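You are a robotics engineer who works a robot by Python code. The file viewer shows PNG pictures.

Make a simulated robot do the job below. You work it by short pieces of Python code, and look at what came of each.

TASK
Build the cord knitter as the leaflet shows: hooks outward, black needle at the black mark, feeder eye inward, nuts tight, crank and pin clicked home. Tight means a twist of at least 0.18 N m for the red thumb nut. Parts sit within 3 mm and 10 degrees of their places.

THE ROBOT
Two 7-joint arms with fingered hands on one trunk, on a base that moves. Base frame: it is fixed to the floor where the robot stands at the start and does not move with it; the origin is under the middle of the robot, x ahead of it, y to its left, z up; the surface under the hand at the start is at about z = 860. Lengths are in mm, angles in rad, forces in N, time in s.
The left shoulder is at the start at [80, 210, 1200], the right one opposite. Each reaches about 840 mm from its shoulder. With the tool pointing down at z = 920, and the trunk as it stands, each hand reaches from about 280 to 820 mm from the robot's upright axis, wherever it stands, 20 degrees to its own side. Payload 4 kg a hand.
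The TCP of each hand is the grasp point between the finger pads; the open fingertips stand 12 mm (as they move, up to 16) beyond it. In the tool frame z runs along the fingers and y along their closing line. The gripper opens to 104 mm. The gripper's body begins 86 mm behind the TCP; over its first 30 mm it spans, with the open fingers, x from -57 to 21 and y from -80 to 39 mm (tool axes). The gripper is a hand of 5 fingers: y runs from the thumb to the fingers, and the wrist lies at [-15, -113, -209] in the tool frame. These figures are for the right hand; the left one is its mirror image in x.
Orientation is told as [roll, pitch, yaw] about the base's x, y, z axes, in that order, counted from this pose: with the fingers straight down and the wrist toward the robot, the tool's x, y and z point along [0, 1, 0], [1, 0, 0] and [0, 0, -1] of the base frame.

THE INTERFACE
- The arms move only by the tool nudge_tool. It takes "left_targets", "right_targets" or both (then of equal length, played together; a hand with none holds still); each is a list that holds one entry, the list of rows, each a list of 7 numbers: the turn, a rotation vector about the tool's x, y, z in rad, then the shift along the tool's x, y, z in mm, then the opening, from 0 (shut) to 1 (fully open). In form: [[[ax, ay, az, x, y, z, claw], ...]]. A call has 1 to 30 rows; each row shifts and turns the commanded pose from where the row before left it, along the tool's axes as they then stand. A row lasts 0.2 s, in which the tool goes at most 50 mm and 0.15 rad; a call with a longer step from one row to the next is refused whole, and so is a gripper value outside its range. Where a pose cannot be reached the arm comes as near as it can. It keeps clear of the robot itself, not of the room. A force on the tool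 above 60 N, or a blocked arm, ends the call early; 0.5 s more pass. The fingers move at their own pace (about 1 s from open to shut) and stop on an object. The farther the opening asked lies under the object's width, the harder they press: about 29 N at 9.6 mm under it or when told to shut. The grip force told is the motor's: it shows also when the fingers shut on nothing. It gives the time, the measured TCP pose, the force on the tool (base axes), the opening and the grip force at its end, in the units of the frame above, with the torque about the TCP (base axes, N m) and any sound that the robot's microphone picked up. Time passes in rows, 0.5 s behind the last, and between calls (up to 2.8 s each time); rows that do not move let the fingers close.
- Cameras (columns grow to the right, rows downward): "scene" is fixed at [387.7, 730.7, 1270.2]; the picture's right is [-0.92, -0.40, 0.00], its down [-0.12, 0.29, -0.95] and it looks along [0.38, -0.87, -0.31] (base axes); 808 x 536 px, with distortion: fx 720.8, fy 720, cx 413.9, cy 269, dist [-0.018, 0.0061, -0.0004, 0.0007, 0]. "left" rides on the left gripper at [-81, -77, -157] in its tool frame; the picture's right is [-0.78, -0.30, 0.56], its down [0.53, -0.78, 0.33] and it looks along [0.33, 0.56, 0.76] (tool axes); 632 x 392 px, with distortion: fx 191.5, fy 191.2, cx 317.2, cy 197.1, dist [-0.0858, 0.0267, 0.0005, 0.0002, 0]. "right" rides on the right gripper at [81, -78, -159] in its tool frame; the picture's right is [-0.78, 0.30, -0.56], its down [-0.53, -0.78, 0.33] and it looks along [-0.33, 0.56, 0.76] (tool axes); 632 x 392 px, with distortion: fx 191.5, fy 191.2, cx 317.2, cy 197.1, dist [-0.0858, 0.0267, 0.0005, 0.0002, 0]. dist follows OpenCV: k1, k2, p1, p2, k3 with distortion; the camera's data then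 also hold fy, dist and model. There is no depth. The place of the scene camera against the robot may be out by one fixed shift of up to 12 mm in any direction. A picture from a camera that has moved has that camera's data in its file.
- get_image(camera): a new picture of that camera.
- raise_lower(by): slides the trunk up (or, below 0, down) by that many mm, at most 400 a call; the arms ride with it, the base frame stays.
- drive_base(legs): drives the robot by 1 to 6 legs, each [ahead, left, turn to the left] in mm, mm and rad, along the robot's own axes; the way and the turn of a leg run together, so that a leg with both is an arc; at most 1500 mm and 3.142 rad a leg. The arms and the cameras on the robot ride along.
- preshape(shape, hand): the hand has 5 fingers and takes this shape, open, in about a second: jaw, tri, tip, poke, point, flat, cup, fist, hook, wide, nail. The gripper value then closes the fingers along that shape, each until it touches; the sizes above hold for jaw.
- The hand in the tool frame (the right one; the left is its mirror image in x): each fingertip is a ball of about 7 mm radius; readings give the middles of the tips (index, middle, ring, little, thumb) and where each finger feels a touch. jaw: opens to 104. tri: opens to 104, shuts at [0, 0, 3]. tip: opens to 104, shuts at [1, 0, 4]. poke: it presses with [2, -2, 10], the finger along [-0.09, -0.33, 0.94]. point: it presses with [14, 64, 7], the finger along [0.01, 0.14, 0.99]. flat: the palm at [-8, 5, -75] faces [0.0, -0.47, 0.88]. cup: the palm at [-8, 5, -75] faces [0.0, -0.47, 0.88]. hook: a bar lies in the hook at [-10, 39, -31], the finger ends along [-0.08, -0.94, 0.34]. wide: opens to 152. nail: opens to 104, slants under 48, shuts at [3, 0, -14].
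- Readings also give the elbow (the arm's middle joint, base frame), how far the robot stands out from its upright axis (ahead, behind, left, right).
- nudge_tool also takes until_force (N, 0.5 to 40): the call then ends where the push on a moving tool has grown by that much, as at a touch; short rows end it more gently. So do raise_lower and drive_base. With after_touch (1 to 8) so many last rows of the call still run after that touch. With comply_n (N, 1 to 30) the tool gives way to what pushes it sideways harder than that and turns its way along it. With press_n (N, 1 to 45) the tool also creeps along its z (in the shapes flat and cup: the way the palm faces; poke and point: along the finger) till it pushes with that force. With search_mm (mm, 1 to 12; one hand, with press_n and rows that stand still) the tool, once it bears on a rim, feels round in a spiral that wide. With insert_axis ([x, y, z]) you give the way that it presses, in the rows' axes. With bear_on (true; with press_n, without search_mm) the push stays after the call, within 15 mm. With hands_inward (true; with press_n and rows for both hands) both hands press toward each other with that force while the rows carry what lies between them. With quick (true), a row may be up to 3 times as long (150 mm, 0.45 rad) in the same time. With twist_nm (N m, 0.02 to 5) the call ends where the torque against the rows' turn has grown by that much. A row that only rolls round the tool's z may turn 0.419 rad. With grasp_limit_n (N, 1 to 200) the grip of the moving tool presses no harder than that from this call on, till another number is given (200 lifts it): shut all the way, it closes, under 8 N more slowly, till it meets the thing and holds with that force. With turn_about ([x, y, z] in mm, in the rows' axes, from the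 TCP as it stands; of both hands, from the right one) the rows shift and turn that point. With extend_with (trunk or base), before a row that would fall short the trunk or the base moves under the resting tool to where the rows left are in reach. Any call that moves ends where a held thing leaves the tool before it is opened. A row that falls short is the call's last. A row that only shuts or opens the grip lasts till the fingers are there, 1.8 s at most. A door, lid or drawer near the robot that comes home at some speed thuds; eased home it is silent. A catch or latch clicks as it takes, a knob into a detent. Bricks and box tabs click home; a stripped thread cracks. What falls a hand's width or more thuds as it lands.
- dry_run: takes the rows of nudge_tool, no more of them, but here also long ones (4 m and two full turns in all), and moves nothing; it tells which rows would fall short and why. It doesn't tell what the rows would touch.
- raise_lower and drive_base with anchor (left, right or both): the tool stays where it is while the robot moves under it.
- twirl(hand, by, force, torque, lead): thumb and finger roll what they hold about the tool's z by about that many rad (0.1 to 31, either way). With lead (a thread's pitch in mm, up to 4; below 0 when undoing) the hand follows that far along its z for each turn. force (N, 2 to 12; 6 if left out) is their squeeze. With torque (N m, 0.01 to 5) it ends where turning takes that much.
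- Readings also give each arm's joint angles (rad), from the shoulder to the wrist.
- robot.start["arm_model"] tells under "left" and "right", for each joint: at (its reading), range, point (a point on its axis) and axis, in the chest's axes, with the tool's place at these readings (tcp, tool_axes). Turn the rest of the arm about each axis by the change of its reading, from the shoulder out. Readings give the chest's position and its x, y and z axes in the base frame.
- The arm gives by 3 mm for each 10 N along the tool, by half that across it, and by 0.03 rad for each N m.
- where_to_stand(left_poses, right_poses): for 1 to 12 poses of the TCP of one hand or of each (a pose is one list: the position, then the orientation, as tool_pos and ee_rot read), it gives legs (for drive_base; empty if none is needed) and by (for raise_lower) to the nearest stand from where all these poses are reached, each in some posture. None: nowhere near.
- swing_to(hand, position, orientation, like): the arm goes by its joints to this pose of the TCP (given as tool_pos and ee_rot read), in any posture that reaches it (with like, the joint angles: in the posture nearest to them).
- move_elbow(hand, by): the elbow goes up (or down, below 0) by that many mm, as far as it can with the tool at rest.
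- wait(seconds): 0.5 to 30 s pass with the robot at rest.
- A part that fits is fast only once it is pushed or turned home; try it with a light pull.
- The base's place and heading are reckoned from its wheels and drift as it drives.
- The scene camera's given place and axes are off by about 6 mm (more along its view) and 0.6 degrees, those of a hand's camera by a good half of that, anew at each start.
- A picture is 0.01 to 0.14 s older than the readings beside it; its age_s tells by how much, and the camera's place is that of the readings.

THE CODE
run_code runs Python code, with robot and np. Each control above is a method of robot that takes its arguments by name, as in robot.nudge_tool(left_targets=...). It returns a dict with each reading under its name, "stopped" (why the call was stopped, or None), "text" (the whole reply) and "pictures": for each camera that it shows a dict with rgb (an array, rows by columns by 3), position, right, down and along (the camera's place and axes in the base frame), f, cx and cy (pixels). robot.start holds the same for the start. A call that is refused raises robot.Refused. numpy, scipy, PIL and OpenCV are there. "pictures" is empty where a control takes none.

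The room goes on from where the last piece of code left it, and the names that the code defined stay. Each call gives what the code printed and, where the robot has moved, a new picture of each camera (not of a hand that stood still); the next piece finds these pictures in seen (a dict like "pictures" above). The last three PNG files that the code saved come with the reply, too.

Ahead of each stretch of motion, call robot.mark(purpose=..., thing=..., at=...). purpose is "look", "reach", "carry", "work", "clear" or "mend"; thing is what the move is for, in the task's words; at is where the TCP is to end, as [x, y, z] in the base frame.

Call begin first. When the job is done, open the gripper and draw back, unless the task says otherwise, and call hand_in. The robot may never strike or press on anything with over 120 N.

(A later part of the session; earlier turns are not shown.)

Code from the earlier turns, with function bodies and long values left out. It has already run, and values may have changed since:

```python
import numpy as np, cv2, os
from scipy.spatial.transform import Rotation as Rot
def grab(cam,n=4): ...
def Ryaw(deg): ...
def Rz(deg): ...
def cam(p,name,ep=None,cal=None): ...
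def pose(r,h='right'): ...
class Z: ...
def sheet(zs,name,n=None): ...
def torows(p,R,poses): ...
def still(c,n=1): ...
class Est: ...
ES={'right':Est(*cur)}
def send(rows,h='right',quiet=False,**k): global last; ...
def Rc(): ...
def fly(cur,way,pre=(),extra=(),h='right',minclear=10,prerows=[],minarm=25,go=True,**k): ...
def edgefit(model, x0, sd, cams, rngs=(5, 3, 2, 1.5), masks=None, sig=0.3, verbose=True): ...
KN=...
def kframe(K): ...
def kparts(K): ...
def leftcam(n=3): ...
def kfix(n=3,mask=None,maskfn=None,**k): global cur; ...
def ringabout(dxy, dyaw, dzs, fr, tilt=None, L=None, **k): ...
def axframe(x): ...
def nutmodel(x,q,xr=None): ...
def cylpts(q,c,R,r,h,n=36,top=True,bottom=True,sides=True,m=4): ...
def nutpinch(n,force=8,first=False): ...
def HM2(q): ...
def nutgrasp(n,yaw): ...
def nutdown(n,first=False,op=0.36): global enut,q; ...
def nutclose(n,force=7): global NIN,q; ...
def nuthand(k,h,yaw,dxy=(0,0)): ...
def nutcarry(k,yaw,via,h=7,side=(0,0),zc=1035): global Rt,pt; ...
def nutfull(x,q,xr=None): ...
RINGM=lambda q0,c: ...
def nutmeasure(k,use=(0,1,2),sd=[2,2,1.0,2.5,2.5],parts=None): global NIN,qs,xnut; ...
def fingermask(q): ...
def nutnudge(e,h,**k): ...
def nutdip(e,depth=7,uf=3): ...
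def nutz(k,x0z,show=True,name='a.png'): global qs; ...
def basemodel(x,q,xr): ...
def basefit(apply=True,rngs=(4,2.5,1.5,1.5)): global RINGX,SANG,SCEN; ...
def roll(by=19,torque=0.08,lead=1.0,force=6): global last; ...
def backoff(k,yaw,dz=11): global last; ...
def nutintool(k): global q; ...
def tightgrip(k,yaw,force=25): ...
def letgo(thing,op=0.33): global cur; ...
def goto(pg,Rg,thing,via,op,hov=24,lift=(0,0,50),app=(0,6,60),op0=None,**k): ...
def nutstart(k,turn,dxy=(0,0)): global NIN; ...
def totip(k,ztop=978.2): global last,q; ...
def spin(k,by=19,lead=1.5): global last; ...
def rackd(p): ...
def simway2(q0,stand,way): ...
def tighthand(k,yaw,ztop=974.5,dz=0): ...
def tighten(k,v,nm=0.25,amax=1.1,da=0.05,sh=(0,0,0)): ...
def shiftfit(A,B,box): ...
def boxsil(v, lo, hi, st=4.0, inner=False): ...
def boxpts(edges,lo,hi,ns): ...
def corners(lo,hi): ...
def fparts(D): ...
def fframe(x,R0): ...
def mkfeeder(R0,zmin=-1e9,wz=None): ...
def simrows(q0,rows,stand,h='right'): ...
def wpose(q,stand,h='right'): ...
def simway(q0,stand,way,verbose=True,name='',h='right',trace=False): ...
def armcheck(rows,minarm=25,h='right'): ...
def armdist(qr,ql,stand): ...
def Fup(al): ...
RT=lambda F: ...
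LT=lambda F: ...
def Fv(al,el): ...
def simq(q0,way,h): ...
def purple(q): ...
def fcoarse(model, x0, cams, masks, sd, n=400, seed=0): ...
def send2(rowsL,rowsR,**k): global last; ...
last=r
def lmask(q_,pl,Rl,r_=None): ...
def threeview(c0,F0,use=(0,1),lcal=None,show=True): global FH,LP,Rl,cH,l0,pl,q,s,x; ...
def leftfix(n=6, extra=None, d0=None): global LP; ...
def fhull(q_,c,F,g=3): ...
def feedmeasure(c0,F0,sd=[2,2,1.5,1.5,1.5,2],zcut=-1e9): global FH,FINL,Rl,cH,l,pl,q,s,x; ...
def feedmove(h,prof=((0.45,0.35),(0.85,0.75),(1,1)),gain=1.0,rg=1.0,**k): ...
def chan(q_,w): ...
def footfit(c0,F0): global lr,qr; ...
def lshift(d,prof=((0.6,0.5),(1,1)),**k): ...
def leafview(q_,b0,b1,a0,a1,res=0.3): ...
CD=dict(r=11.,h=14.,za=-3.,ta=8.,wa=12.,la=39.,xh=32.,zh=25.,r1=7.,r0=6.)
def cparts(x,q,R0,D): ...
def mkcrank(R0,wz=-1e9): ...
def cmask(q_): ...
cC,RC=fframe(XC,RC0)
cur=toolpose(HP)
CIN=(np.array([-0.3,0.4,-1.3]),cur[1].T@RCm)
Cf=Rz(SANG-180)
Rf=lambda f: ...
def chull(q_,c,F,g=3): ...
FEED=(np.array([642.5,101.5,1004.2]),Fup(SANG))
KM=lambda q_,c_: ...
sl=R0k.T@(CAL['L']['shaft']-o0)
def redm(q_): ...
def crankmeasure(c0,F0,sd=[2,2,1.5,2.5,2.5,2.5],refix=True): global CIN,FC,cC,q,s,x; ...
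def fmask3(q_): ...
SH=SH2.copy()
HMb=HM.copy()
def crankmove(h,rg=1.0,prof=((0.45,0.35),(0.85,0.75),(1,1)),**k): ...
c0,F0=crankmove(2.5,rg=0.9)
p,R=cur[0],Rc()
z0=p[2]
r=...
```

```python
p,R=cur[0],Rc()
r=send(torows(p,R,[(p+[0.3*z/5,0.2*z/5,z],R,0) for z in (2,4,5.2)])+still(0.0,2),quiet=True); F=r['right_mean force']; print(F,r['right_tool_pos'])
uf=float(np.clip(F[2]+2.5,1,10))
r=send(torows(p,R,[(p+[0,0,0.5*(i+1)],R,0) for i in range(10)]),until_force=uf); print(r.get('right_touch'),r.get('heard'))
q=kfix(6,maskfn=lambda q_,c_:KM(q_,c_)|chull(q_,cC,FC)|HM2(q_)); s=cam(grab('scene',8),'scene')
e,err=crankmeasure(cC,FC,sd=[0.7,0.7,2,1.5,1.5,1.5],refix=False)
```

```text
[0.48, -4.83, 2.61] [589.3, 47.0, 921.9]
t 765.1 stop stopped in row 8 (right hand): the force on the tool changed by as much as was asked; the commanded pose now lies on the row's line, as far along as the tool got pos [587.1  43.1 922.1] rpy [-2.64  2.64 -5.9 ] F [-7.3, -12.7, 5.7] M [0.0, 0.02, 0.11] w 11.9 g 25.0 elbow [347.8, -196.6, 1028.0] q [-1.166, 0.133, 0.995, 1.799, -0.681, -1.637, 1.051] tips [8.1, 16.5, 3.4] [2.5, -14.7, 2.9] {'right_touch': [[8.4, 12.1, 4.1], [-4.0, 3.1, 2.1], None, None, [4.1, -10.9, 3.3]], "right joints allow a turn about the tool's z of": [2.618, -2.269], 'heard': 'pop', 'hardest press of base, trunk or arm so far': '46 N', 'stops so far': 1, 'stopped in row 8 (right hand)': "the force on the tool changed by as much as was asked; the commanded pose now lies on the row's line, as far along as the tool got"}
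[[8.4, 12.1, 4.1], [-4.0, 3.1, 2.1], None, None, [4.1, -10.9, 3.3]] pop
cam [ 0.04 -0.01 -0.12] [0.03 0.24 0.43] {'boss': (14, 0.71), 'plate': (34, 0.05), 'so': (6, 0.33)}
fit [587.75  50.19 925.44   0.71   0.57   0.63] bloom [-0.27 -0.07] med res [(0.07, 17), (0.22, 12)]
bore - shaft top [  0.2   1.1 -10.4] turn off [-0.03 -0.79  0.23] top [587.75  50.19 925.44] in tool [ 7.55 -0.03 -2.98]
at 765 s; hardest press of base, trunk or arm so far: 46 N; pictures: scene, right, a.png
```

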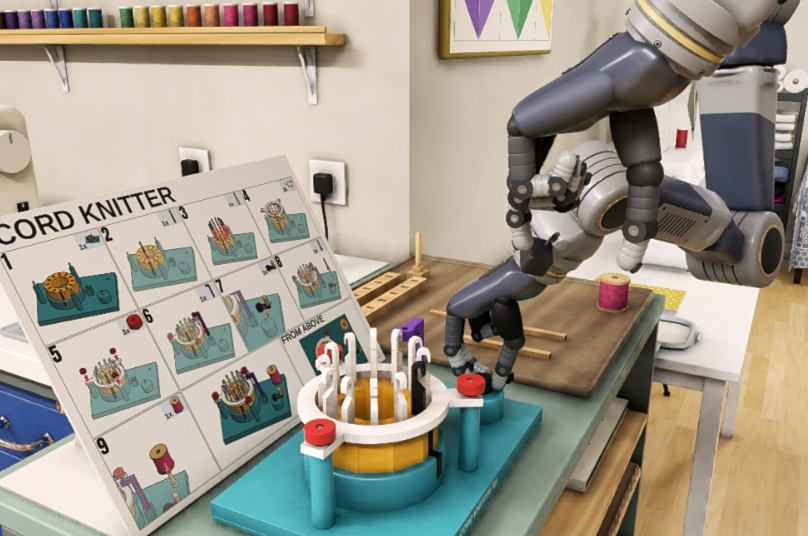

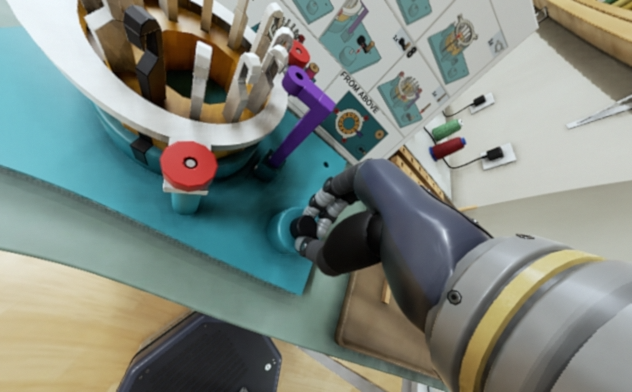

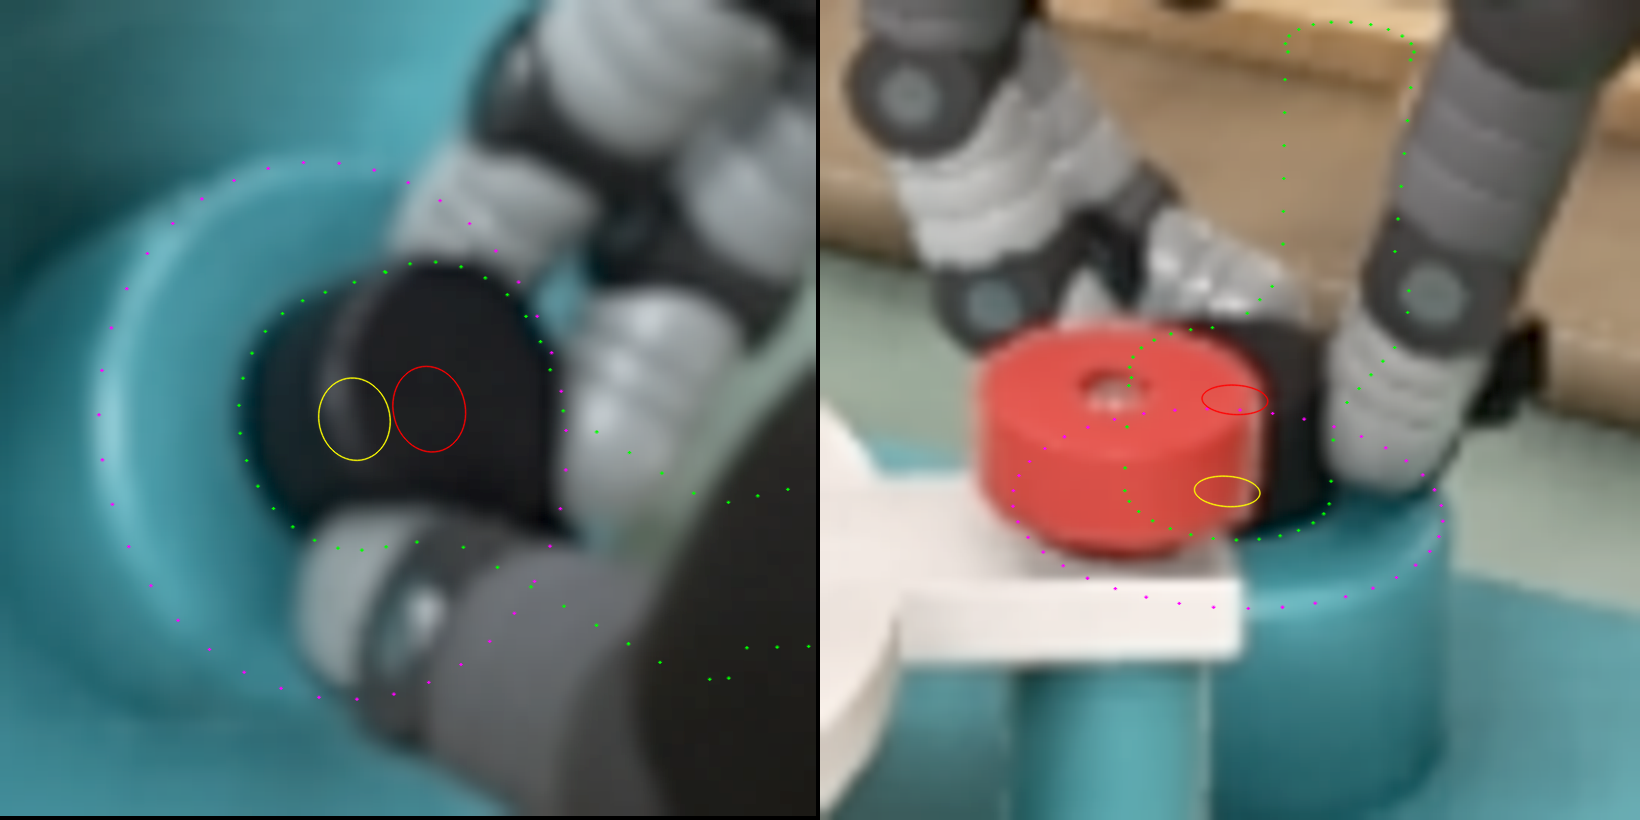

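```python
robot.mark(purpose='mend',thing='black crank',at=cur[0].tolist())
r=send(still(0.32)); print(r.get('right_touch'),r.get('heard'),r['right_fingertips'])
l=leftfix(6,extra=lambda q_:fhull(q_,*FEED)|fingermask(q_)); LQC=dict(l)
basefit(); o,Rk=kframe(KN); SH=o+Rk@sl; print(SH)
q=kfix(6,maskfn=lambda q_,c_:KM(q_,c_)|chull(q_,cC,FC)|HM2(q_)); s=cam(grab('scene',8),'scene'); print(cur[0])
sheet([Z(q,SH,(40,40),8,gain=1.5),Z(s,SH+[0,0,8],(53,53),6,gain=1.3),Z(l,SH,(26,26),12,gain=1.3)],'a.png')
```

```text
t 768.2 stop None pos [585.8  40.9 923. ] rpy [-3.04  2.58 -5.84] F [-0.2, -0.2, -0.4] M [0.0, 0.03, 0.0] w 33.3 g 0.1 elbow [346.4, -199.4, 1028.0] q [-1.176, 0.115, 0.99, 1.813, -0.675, -1.653, 1.059] tips [7.9, 23.6, 4.0] [-0.5, -24.8, 2.8] {'left_mean force': [0.18, -0.06, 0.03], 'right_mean force': [-0.34, 0.33, 0.72], "right joints allow a turn about the tool's z of": [2.618, -2.269], 'heard': 'snap', 'hardest press of base, trunk or arm so far': '46 N', 'stops so far': 1}
None snap [[7.9, 23.6, 4.0], [-8.9, 23.1, 4.4], [-25.3, -5.9, -57.3], [-36.9, -8.7, -63.0], [-0.5, -24.8, 2.8]]
cam [-0.15  0.06  0.04] [ 1.59 -1.31  1.29] {'boss': (19, 0.46), 'pin': (4, 0.13), 'plate': (49, 0.06), 'so': (1, 0.08)}
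fit [650.09 189.13  84.93] bloom [-0.06  0.01] med res [(0.06, 67), (0.24, 120)]
base now [650.1  189.17  84.94] change [-0.01  0.08 -0.03] total [-0.5  -3.03 -0.81]
[587.67  49.19 921.84]
cam [ 0.02 -0.   -0.08] [-0.57 -0.61 -0.59] {'boss': (16, 0.44), 'pin': (14, 0.14), 'plate': (33, 0.14), 'so': (7, 0.66)}
[585.95  40.86 922.72]
at 768 s; hardest press of base, trunk or arm so far: 46 N; pictures: scene, right, a.png
```

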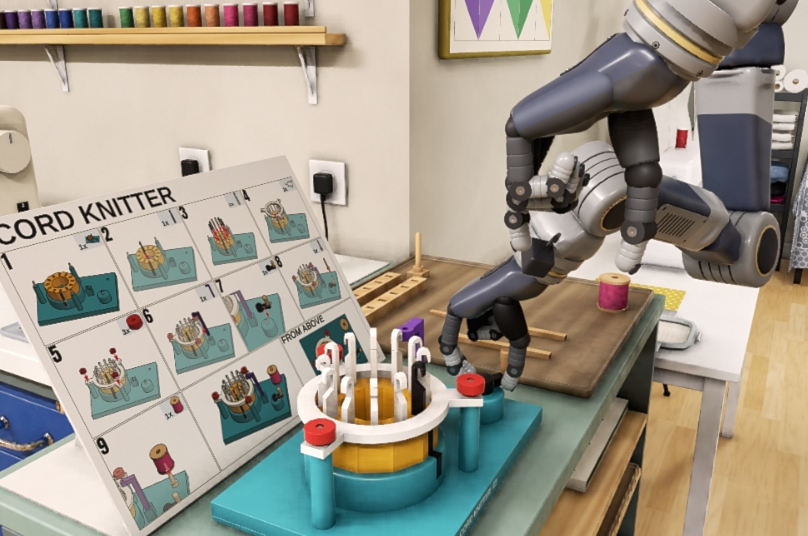

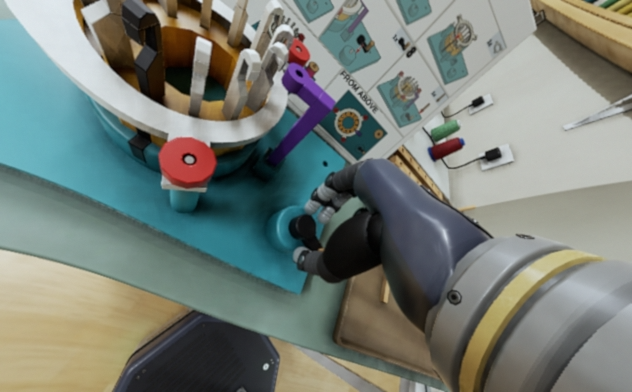

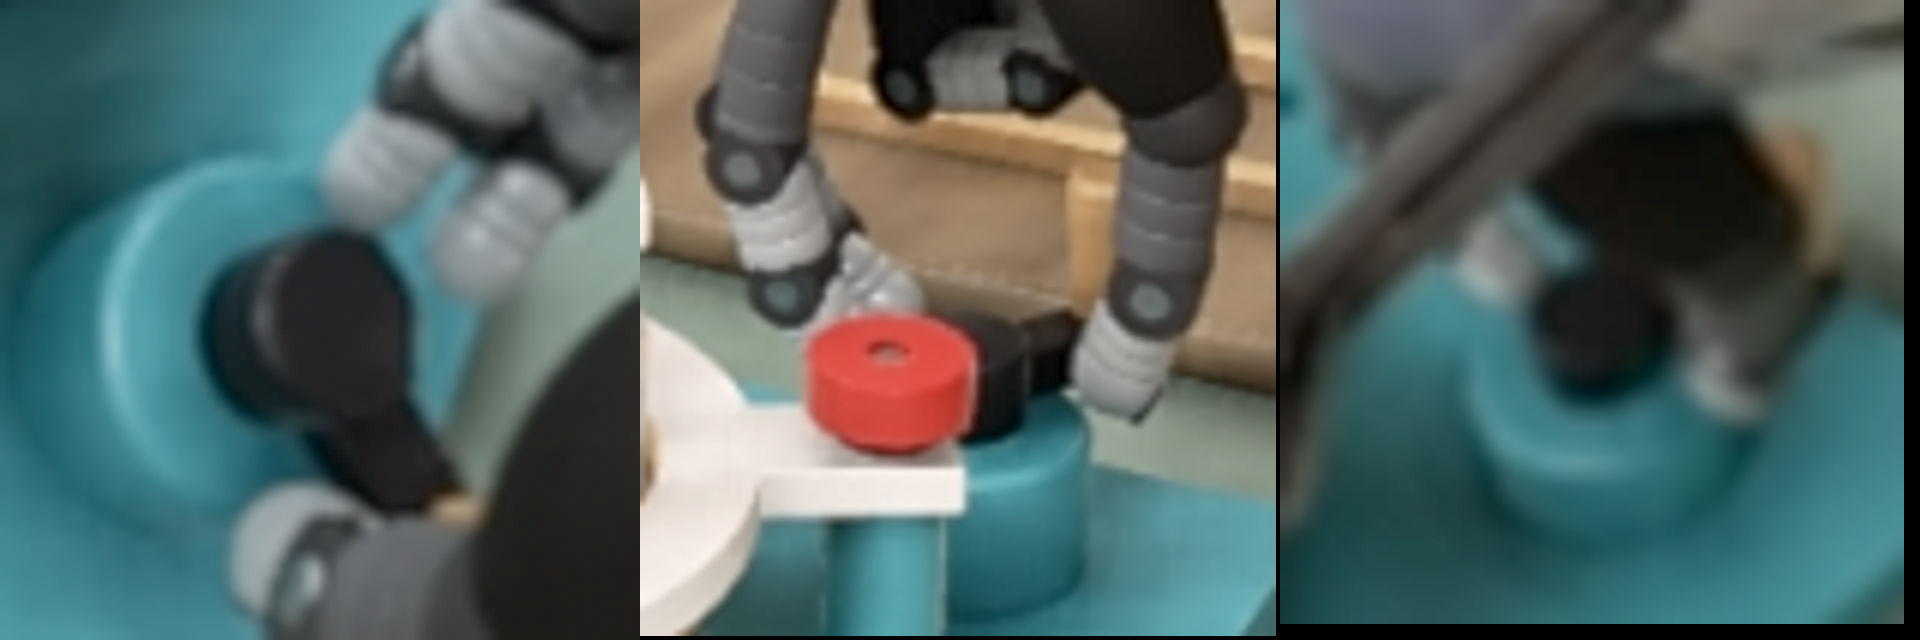

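```python
best=None
for a0 in (-120,-127,-134):
    m=mkcrank(Rz(a0)); x=edgefit(m,np.r_[SH[:2],924.6,0,0,0],[0.5,0.5,1,1,1,5],[q,s],rngs=(2.5,1.5,1.2),masks=[HMb|fmask3(q),fmask3(s)|redm(s)]); print(a0+x[5])
e,err=crankmeasure(np.r_[SH[:2],924.6],Rz(-129),sd=[0.7,0.7,1.5,1,1,4],refix=False)
```

```text
fit [587.47  49.36 924.89  -0.4   -0.41  -5.87] bloom [-0.47 -0.24] med res [(0.1, 35), (0.22, 26)]
-125.86521128304928
fit [587.48  49.39 924.94  -0.48  -0.32   0.82] bloom [-0.46 -0.27] med res [(0.1, 35), (0.17, 25)]
-126.17973865377152
fit [587.5   49.4  924.96  -0.51  -0.09   7.48] bloom [-0.46 -0.25] med res [(0.1, 34), (0.2, 27)]
-126.52092897682168
fit [587.47  49.42 924.97  -0.52  -0.24   2.69] bloom [-0.47 -0.26] med res [(0.1, 35), (0.19, 27)]
bore - shaft top [ -0.14   0.1  -10.87] turn off [ -0.44  -0.39 -31.27] top [587.47  49.42 924.97] in tool [ 8.53  0.55 -2.75]
at 768 s; hardest press of base, trunk or arm so far: 46 N; pictures: a.png
```

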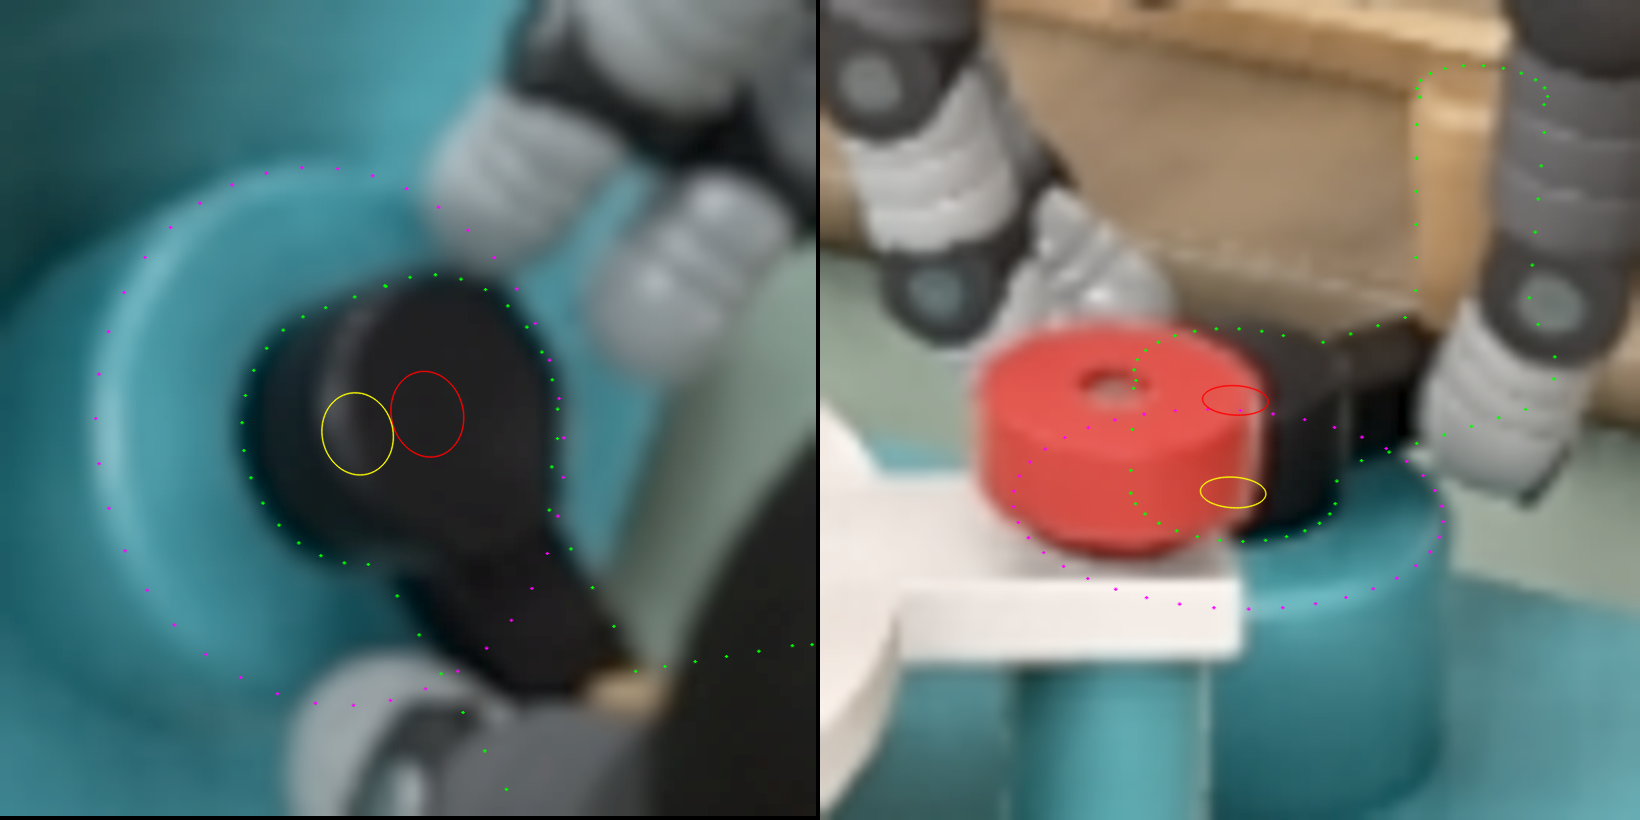

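```python
ES['right']=Est(cur[0],pose(last)[1]); ES['right'].L=0; p,R=ES['right'].base(0)
Rt=Ryaw(-126.3+90); pt=np.r_[cC[:2],923.8]-Rt@[0,0,0]; rv=Rot.from_matrix(R.T@Rt).as_rotvec(); Rf=lambda f:R@Rot.from_rotvec(f*rv).as_matrix()
poses=[(p+(pt-p)*a,Rf(f),0.32) for a,f in((0.35,0.12),(0.75,0.37),(0.97,0.62),(1,0.87),(1,1))]; rows=torows(p,R,poses); armcheck(rows)
r=send(rows); print(r.get('right_touch'),r.get('heard'))
def hubintool():
    global q,s
    q=kfix(6,maskfn=lambda q_,c_:KM(q_,c_)|chull(q_,cC,FC)|HM2(q_),verbose=False); s=cam(grab('scene',6),'scene')
    crankmeasure(cC,FC,sd=[1,1,0.7,1,1,5],refix=False); return CIN[0]
v=hubintool()
```

```text
arm: err 0.0 clear 93 (needles) lim 0.24 elbow [ 316. -130. 1051.] q [-1.09  0.38  1.01  1.61 -0.99 -1.77  1.45]
t 770.2 stop None pos [587.7  59.6 922.2] rpy [  0.86   0.06 -36.15] F [1.6, -0.2, 2.4] M [-0.07, -0.06, 0.01] w 33.7 g 0.0 elbow [316.7, -126.2, 1047.3] q [-1.07, 0.391, 0.99, 1.581, -0.99, -1.752, 1.473] tips [9.9, 24.6, 3.2] [-0.5, -24.8, 2.8] {'right_touch': [None, [-12.9, 22.5, 11.0], None, None, None], "right joints allow a turn about the tool's z of": [2.094, -2.793], 'hardest press of base, trunk or arm so far': '46 N', 'stops so far': 1}
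[None, [-12.9, 22.5, 11.0], None, None, None] None
fit [587.82  49.76 924.68  -0.1   -0.09   0.01] bloom [-0.05 -0.09] med res [(0.07, 19), (0.49, 4)]
bore - shaft top [  0.24   0.41 -11.16] turn off [ -0.51  -0.5  -31.26] top [587.82  49.76 924.68] in tool [-7.61  5.08 -2.96]
at 770 s; hardest press of base, trunk or arm so far: 46 N; pictures: scene, right, a.png
```

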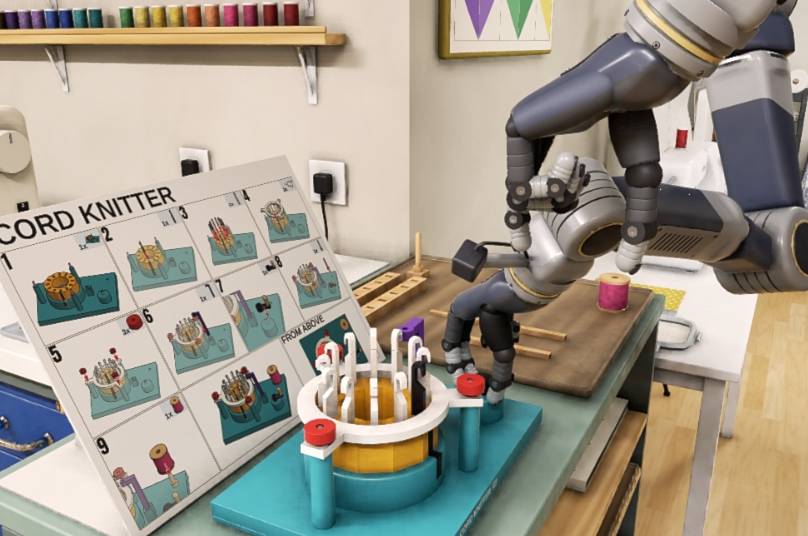

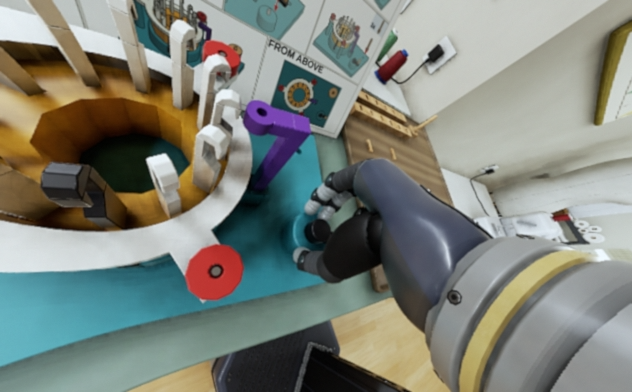

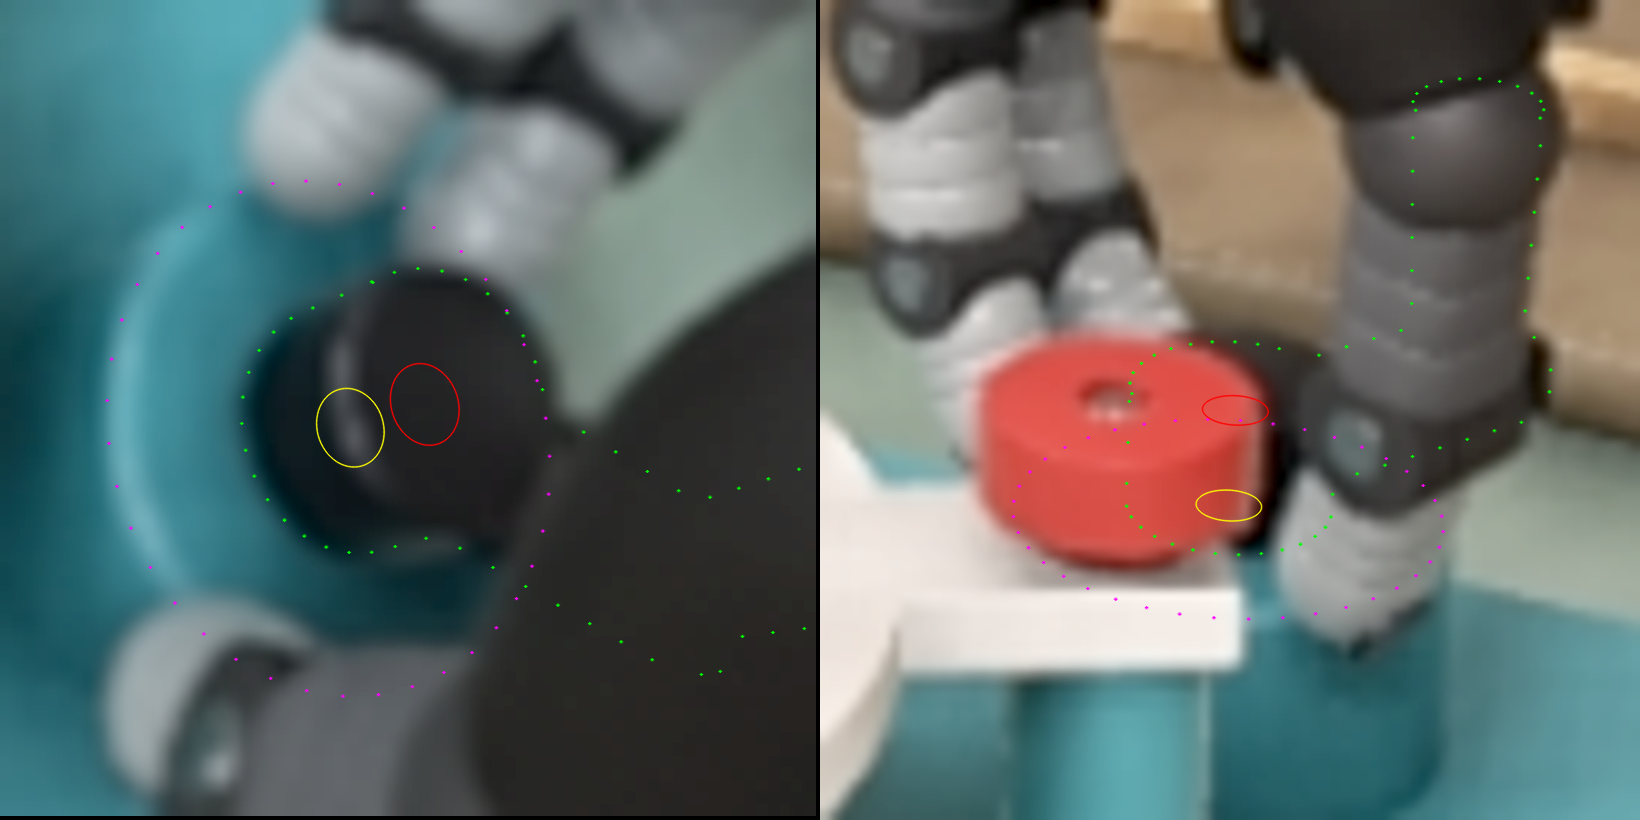

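```python
ES['right']=Est(cur[0],Ryaw(-36.3)); ES['right'].L=0; p,R=ES['right'].base(0); pt=np.r_[cC[:2],923.6]; d=pt-p; print(d)
r=send(torows(p,R,[(p+d*[a,a,b],R,0.32) for a,b in ((0.3,1),(0.75,1),(1,1))])); print(r.get('right_touch'),r.get('heard'))
v=hubintool()
```

```text
[-0.41 -9.18  1.76]
t 771.0 stop None pos [588.7  50.  923.3] rpy [  0.86   0.17 -36.15] F [-0.8, -0.8, 0.1] M [-0.02, 0.01, 0.02] w 33.4 g 0.1 elbow [318.2, -132.9, 1043.1] q [-1.087, 0.36, 0.998, 1.621, -0.967, -1.768, 1.463] tips [9.9, 24.6, 3.2] [-0.5, -24.8, 2.8] {"right joints allow a turn about the tool's z of": [2.094, -2.967], 'hardest press of base, trunk or arm so far': '46 N', 'stops so far': 1}
None None
fit [587.66  49.49 924.76  -0.44  -0.02   3.28] bloom [-0.32 -0.19] med res [(0.08, 26), (0.3, 8)]
bore - shaft top [  0.09   0.05 -11.08] turn off [ -0.92  -0.66 -27.98] top [587.66  49.49 924.76] in tool [-0.25 -0.7  -1.28]
at 771 s; hardest press of base, trunk or arm so far: 46 N; pictures: scene, right, a.png
```

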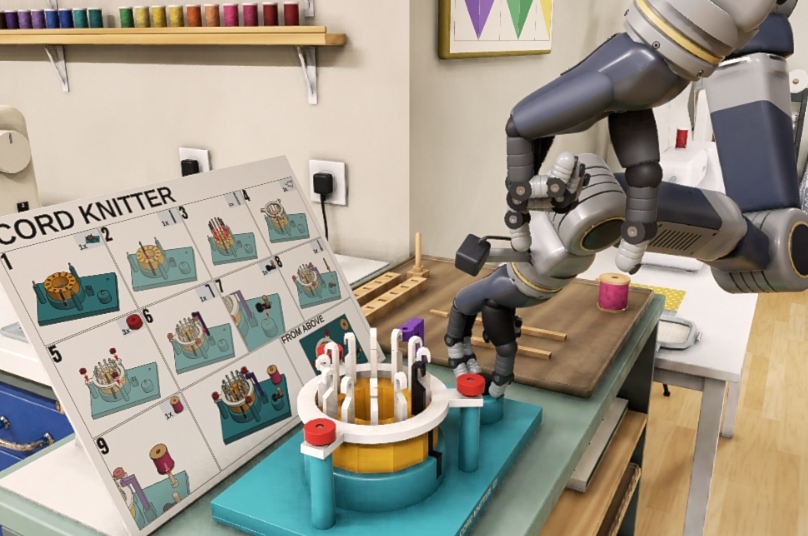

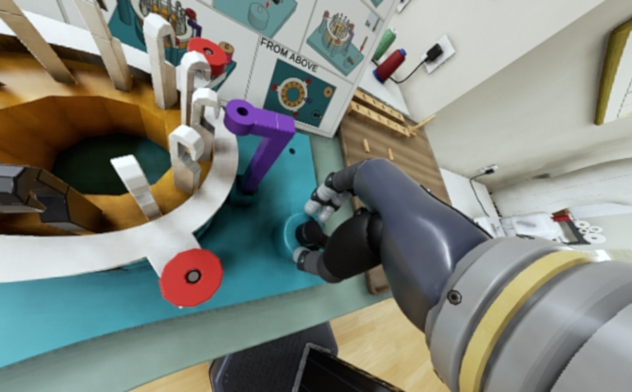

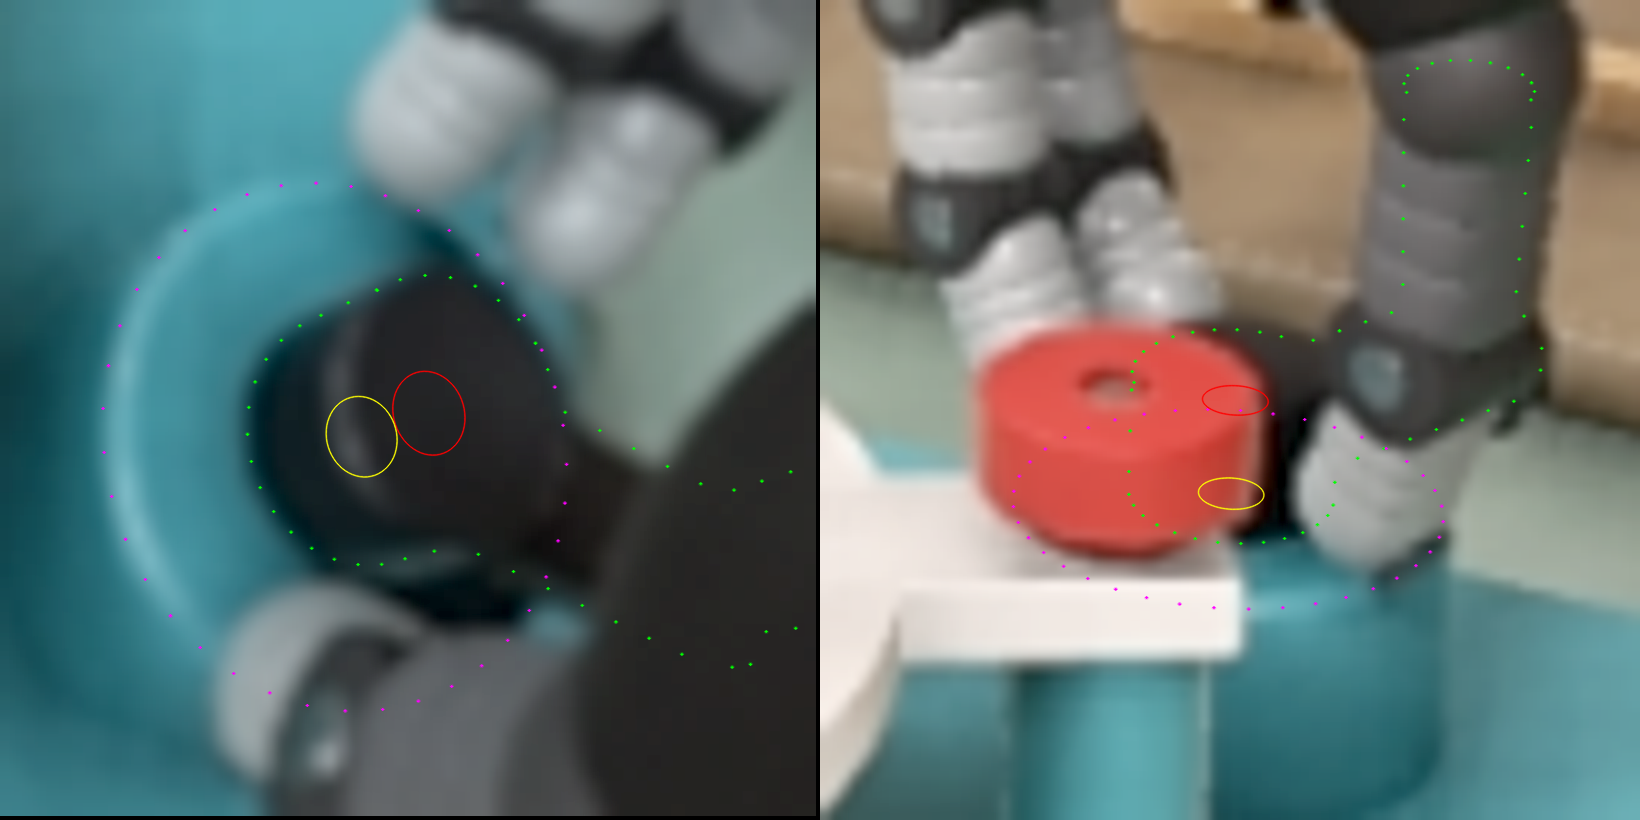

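```python
r=send(still(0.0)*2,grasp_limit_n=12); print(r.get('right_touch'),r.get('heard'))
robot.mark(purpose='work',thing='black crank',at=cur[0].tolist())
if np.linalg.norm(r['right_contact_force'])<5:
    r=send([[0,0,-0.06,0,0,0,0.0]]*4,twist_nm=0.15,turn_about=[-0.2,-0.5,0.0]); print(r.get('right_touch'),r.get('heard'),r['right_fingertips'])
FC=Rz(-126.3+np.degrees(last['right_ee_rot'][2])+36.15-2); v=hubintool()
```

```text
t 772.9 stop None pos [588.6  50.  923.1] rpy [  0.8    0.17 -36.15] F [-1.8, 1.5, 0.7] M [0.03, 0.04, -0.04] w 16.3 g 12.3 elbow [318.2, -132.9, 1043.1] q [-1.089, 0.361, 0.998, 1.618, -0.967, -1.768, 1.466] tips [9.7, 13.7, 3.5] [0.6, -16.5, 3.3] {'left_mean force': [-0.11, -0.14, 0.03], 'right_mean force': [-0.75, 0.78, -0.12], 'right_touch': [[6.8, 10.2, 3.0], [-6.3, 10.1, 1.5], None, None, [-0.8, -11.7, 2.9]], "right joints allow a turn about the tool's z of": [2.094, -2.967], 'hardest press of base, trunk or arm so far': '46 N', 'stops so far': 1}
[[6.8, 10.2, 3.0], [-6.3, 10.1, 1.5], None, None, [-0.8, -11.7, 2.9]] None
t 774.1 stop None pos [586.3  50.8 922.9] rpy [  0.63  -0.06 -22.4 ] F [-2.9, -0.8, -0.1] M [-0.01, 0.05, -0.11] w 16.5 g 11.9 elbow [328.6, -169.2, 1036.5] q [-1.148, 0.234, 0.976, 1.712, -0.846, -1.705, 1.326] tips [8.4, 15.5, 4.4] [2.3, -16.2, 2.7] {'right_touch': [[6.0, 10.2, 4.4], [-7.8, 10.8, 1.4], None, None, [1.6, -11.2, 3.0]], "right joints allow a turn about the tool's z of": [2.443, -2.618], 'hardest press of base, trunk or arm so far': '46 N', 'stops so far': 1}
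[[6.0, 10.2, 4.4], [-7.8, 10.8, 1.4], None, None, [1.6, -11.2, 3.0]] None [[8.4, 15.5, 4.4], [-8.6, 15.3, 2.4], [-24.7, -3.7, -65.7], [-37.5, -4.6, -71.0], [2.3, -16.2, 2.7]]
fit [587.97  49.34 924.36  -0.26   0.03   0.69] bloom [-0.18 -0.09] med res [(0.12, 14), (0.11, 5)]
bore - shaft top [  0.3    0.08 -11.48] turn off [ -0.26  -0.02 -18.83] top [587.97  49.34 924.36] in tool [-0.07  1.04 -1.72]
at 774 s; hardest press of base, trunk or arm so far: 46 N; pictures: scene, right, a.png
```

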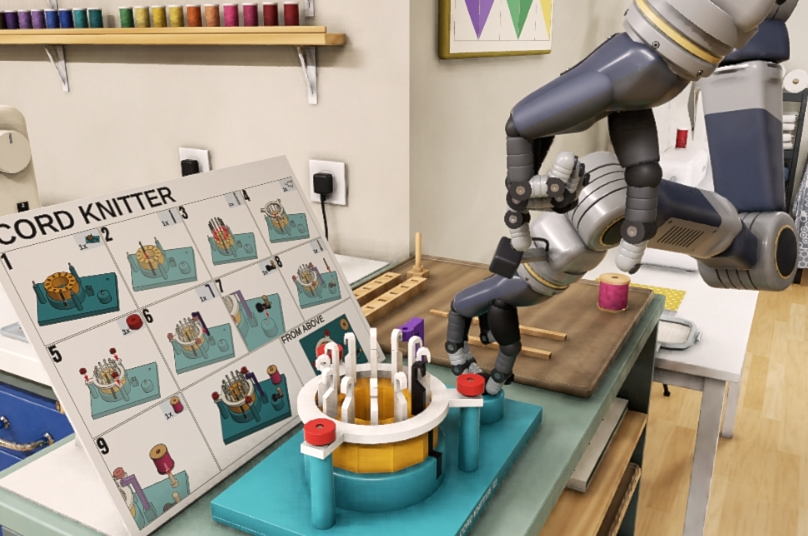

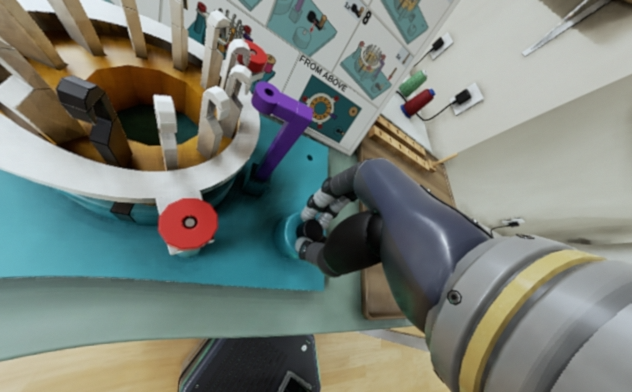

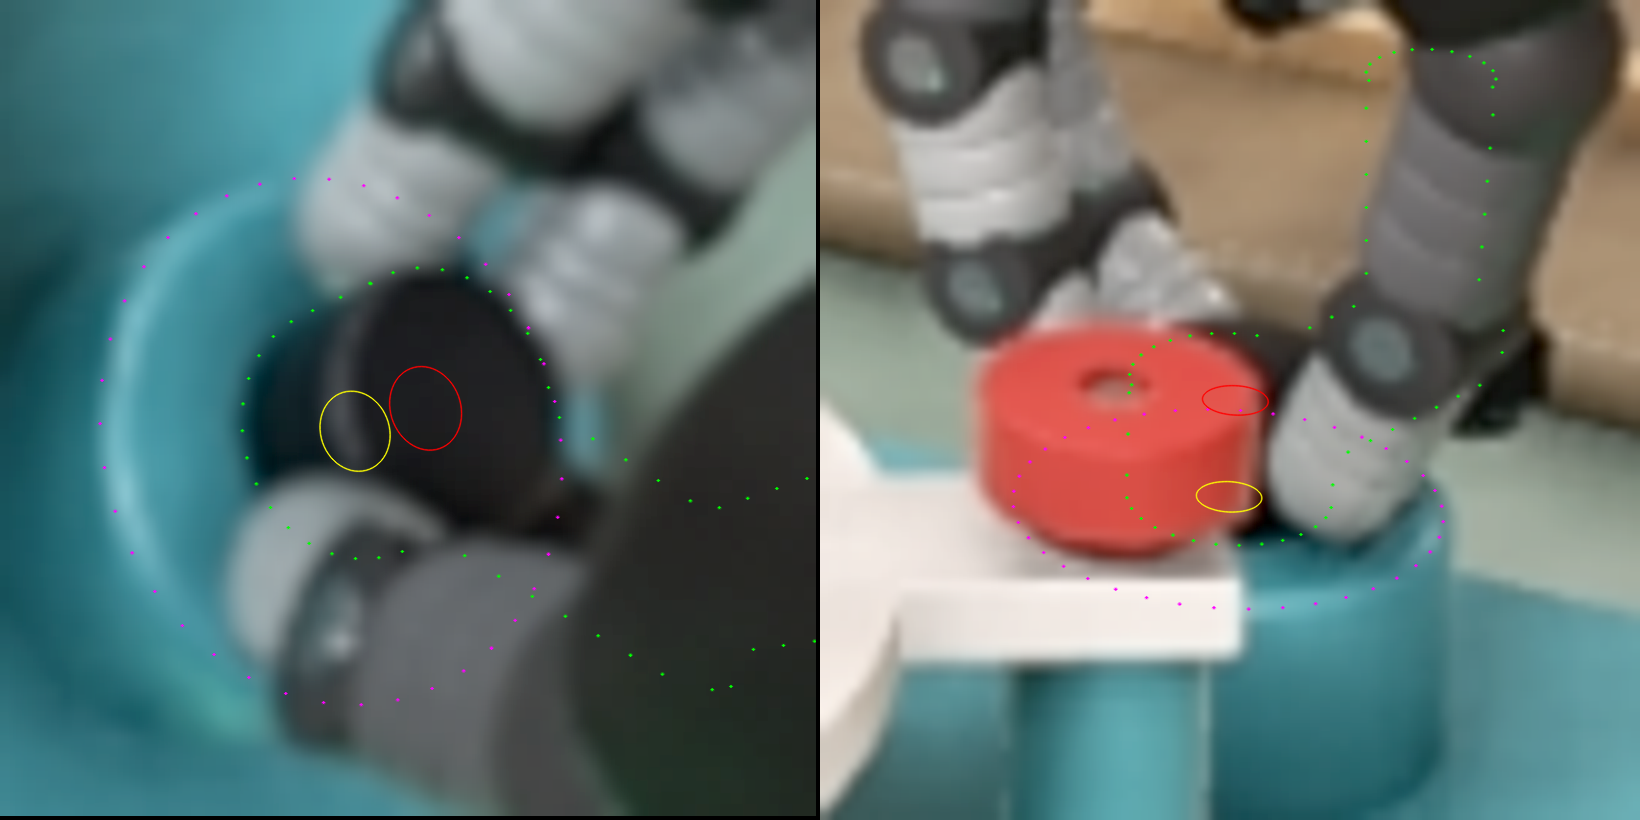

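```python
import inspect
s=cam(grab('scene',6),'scene'); qr=grab('right',4); ql=grab('left',4)
from PIL import Image
Image.fromarray(s['rgb']).resize((1616,1072),Image.LANCZOS).save('a.png')
Image.fromarray(qr['rgb']).resize((1896,1176),Image.LANCZOS).save('b.png')
Image.fromarray(ql['rgb']).resize((1896,1176),Image.LANCZOS).save('c.png')
print(last['text'])
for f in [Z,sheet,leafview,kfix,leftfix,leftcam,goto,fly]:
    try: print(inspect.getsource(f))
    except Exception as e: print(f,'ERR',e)
```

```text
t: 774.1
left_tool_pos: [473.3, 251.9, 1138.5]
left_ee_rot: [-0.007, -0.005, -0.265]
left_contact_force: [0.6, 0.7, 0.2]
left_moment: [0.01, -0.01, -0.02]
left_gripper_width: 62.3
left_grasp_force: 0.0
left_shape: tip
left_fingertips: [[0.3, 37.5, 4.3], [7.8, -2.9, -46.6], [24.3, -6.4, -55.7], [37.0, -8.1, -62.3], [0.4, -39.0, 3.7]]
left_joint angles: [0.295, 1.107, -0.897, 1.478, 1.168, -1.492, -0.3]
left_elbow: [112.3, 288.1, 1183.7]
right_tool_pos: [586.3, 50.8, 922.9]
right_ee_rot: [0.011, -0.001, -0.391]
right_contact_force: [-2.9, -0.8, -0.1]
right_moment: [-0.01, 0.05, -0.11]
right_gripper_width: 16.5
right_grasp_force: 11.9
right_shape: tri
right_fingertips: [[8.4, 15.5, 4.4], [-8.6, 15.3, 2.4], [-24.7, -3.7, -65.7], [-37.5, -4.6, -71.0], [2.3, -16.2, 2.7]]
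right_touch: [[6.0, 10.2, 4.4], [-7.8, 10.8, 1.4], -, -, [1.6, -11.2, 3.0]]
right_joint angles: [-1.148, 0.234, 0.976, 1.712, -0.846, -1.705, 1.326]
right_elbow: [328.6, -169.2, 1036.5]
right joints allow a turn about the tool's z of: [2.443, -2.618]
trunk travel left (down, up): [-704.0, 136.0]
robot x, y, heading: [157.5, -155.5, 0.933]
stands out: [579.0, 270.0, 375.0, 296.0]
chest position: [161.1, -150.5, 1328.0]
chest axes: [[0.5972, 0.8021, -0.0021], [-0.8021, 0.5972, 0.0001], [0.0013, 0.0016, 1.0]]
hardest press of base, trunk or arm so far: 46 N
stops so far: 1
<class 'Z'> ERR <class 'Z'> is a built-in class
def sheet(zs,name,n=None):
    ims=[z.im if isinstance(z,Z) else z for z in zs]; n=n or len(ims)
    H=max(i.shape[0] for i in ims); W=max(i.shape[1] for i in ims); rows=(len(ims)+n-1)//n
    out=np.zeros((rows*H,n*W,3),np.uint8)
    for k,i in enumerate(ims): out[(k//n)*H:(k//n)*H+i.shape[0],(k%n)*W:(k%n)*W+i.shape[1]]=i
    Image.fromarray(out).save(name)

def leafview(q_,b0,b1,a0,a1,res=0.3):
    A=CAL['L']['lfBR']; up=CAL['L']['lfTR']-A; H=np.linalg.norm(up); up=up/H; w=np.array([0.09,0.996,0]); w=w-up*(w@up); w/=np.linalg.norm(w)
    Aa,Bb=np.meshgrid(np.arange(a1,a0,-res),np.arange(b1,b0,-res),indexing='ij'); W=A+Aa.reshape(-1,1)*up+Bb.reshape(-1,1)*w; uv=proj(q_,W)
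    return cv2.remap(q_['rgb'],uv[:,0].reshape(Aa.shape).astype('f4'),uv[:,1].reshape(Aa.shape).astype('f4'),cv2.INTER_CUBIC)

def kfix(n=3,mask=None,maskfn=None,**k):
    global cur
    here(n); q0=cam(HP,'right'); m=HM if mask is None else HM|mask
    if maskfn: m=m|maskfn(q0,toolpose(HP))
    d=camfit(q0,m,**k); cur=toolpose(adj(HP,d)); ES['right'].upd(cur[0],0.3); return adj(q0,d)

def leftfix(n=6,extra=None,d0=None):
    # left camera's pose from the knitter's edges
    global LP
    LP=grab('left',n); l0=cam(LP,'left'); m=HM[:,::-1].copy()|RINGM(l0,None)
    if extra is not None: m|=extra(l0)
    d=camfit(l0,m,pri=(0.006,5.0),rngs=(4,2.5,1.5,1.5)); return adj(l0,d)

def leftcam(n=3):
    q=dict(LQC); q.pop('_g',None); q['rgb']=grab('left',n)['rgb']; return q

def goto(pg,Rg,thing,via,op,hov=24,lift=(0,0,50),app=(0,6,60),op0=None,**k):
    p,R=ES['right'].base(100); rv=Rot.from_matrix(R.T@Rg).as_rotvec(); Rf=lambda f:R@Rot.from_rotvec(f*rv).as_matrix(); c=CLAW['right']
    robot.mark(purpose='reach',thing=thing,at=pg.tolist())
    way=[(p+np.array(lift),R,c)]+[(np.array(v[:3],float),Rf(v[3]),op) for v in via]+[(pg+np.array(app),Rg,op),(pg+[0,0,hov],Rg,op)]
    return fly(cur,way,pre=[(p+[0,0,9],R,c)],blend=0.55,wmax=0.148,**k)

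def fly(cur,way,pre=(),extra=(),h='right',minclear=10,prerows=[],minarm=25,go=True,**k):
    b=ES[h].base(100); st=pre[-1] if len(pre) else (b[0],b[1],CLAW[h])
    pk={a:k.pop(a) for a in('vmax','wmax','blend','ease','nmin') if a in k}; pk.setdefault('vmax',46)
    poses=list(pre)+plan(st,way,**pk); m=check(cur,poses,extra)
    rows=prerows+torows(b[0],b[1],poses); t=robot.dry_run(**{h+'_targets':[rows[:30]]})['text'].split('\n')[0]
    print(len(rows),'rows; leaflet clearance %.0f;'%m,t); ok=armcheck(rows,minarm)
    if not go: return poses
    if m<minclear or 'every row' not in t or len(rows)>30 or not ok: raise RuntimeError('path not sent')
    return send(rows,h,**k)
at 774 s; hardest press of base, trunk or arm so far: 46 N; pictures: a.png, b.png, c.png
```

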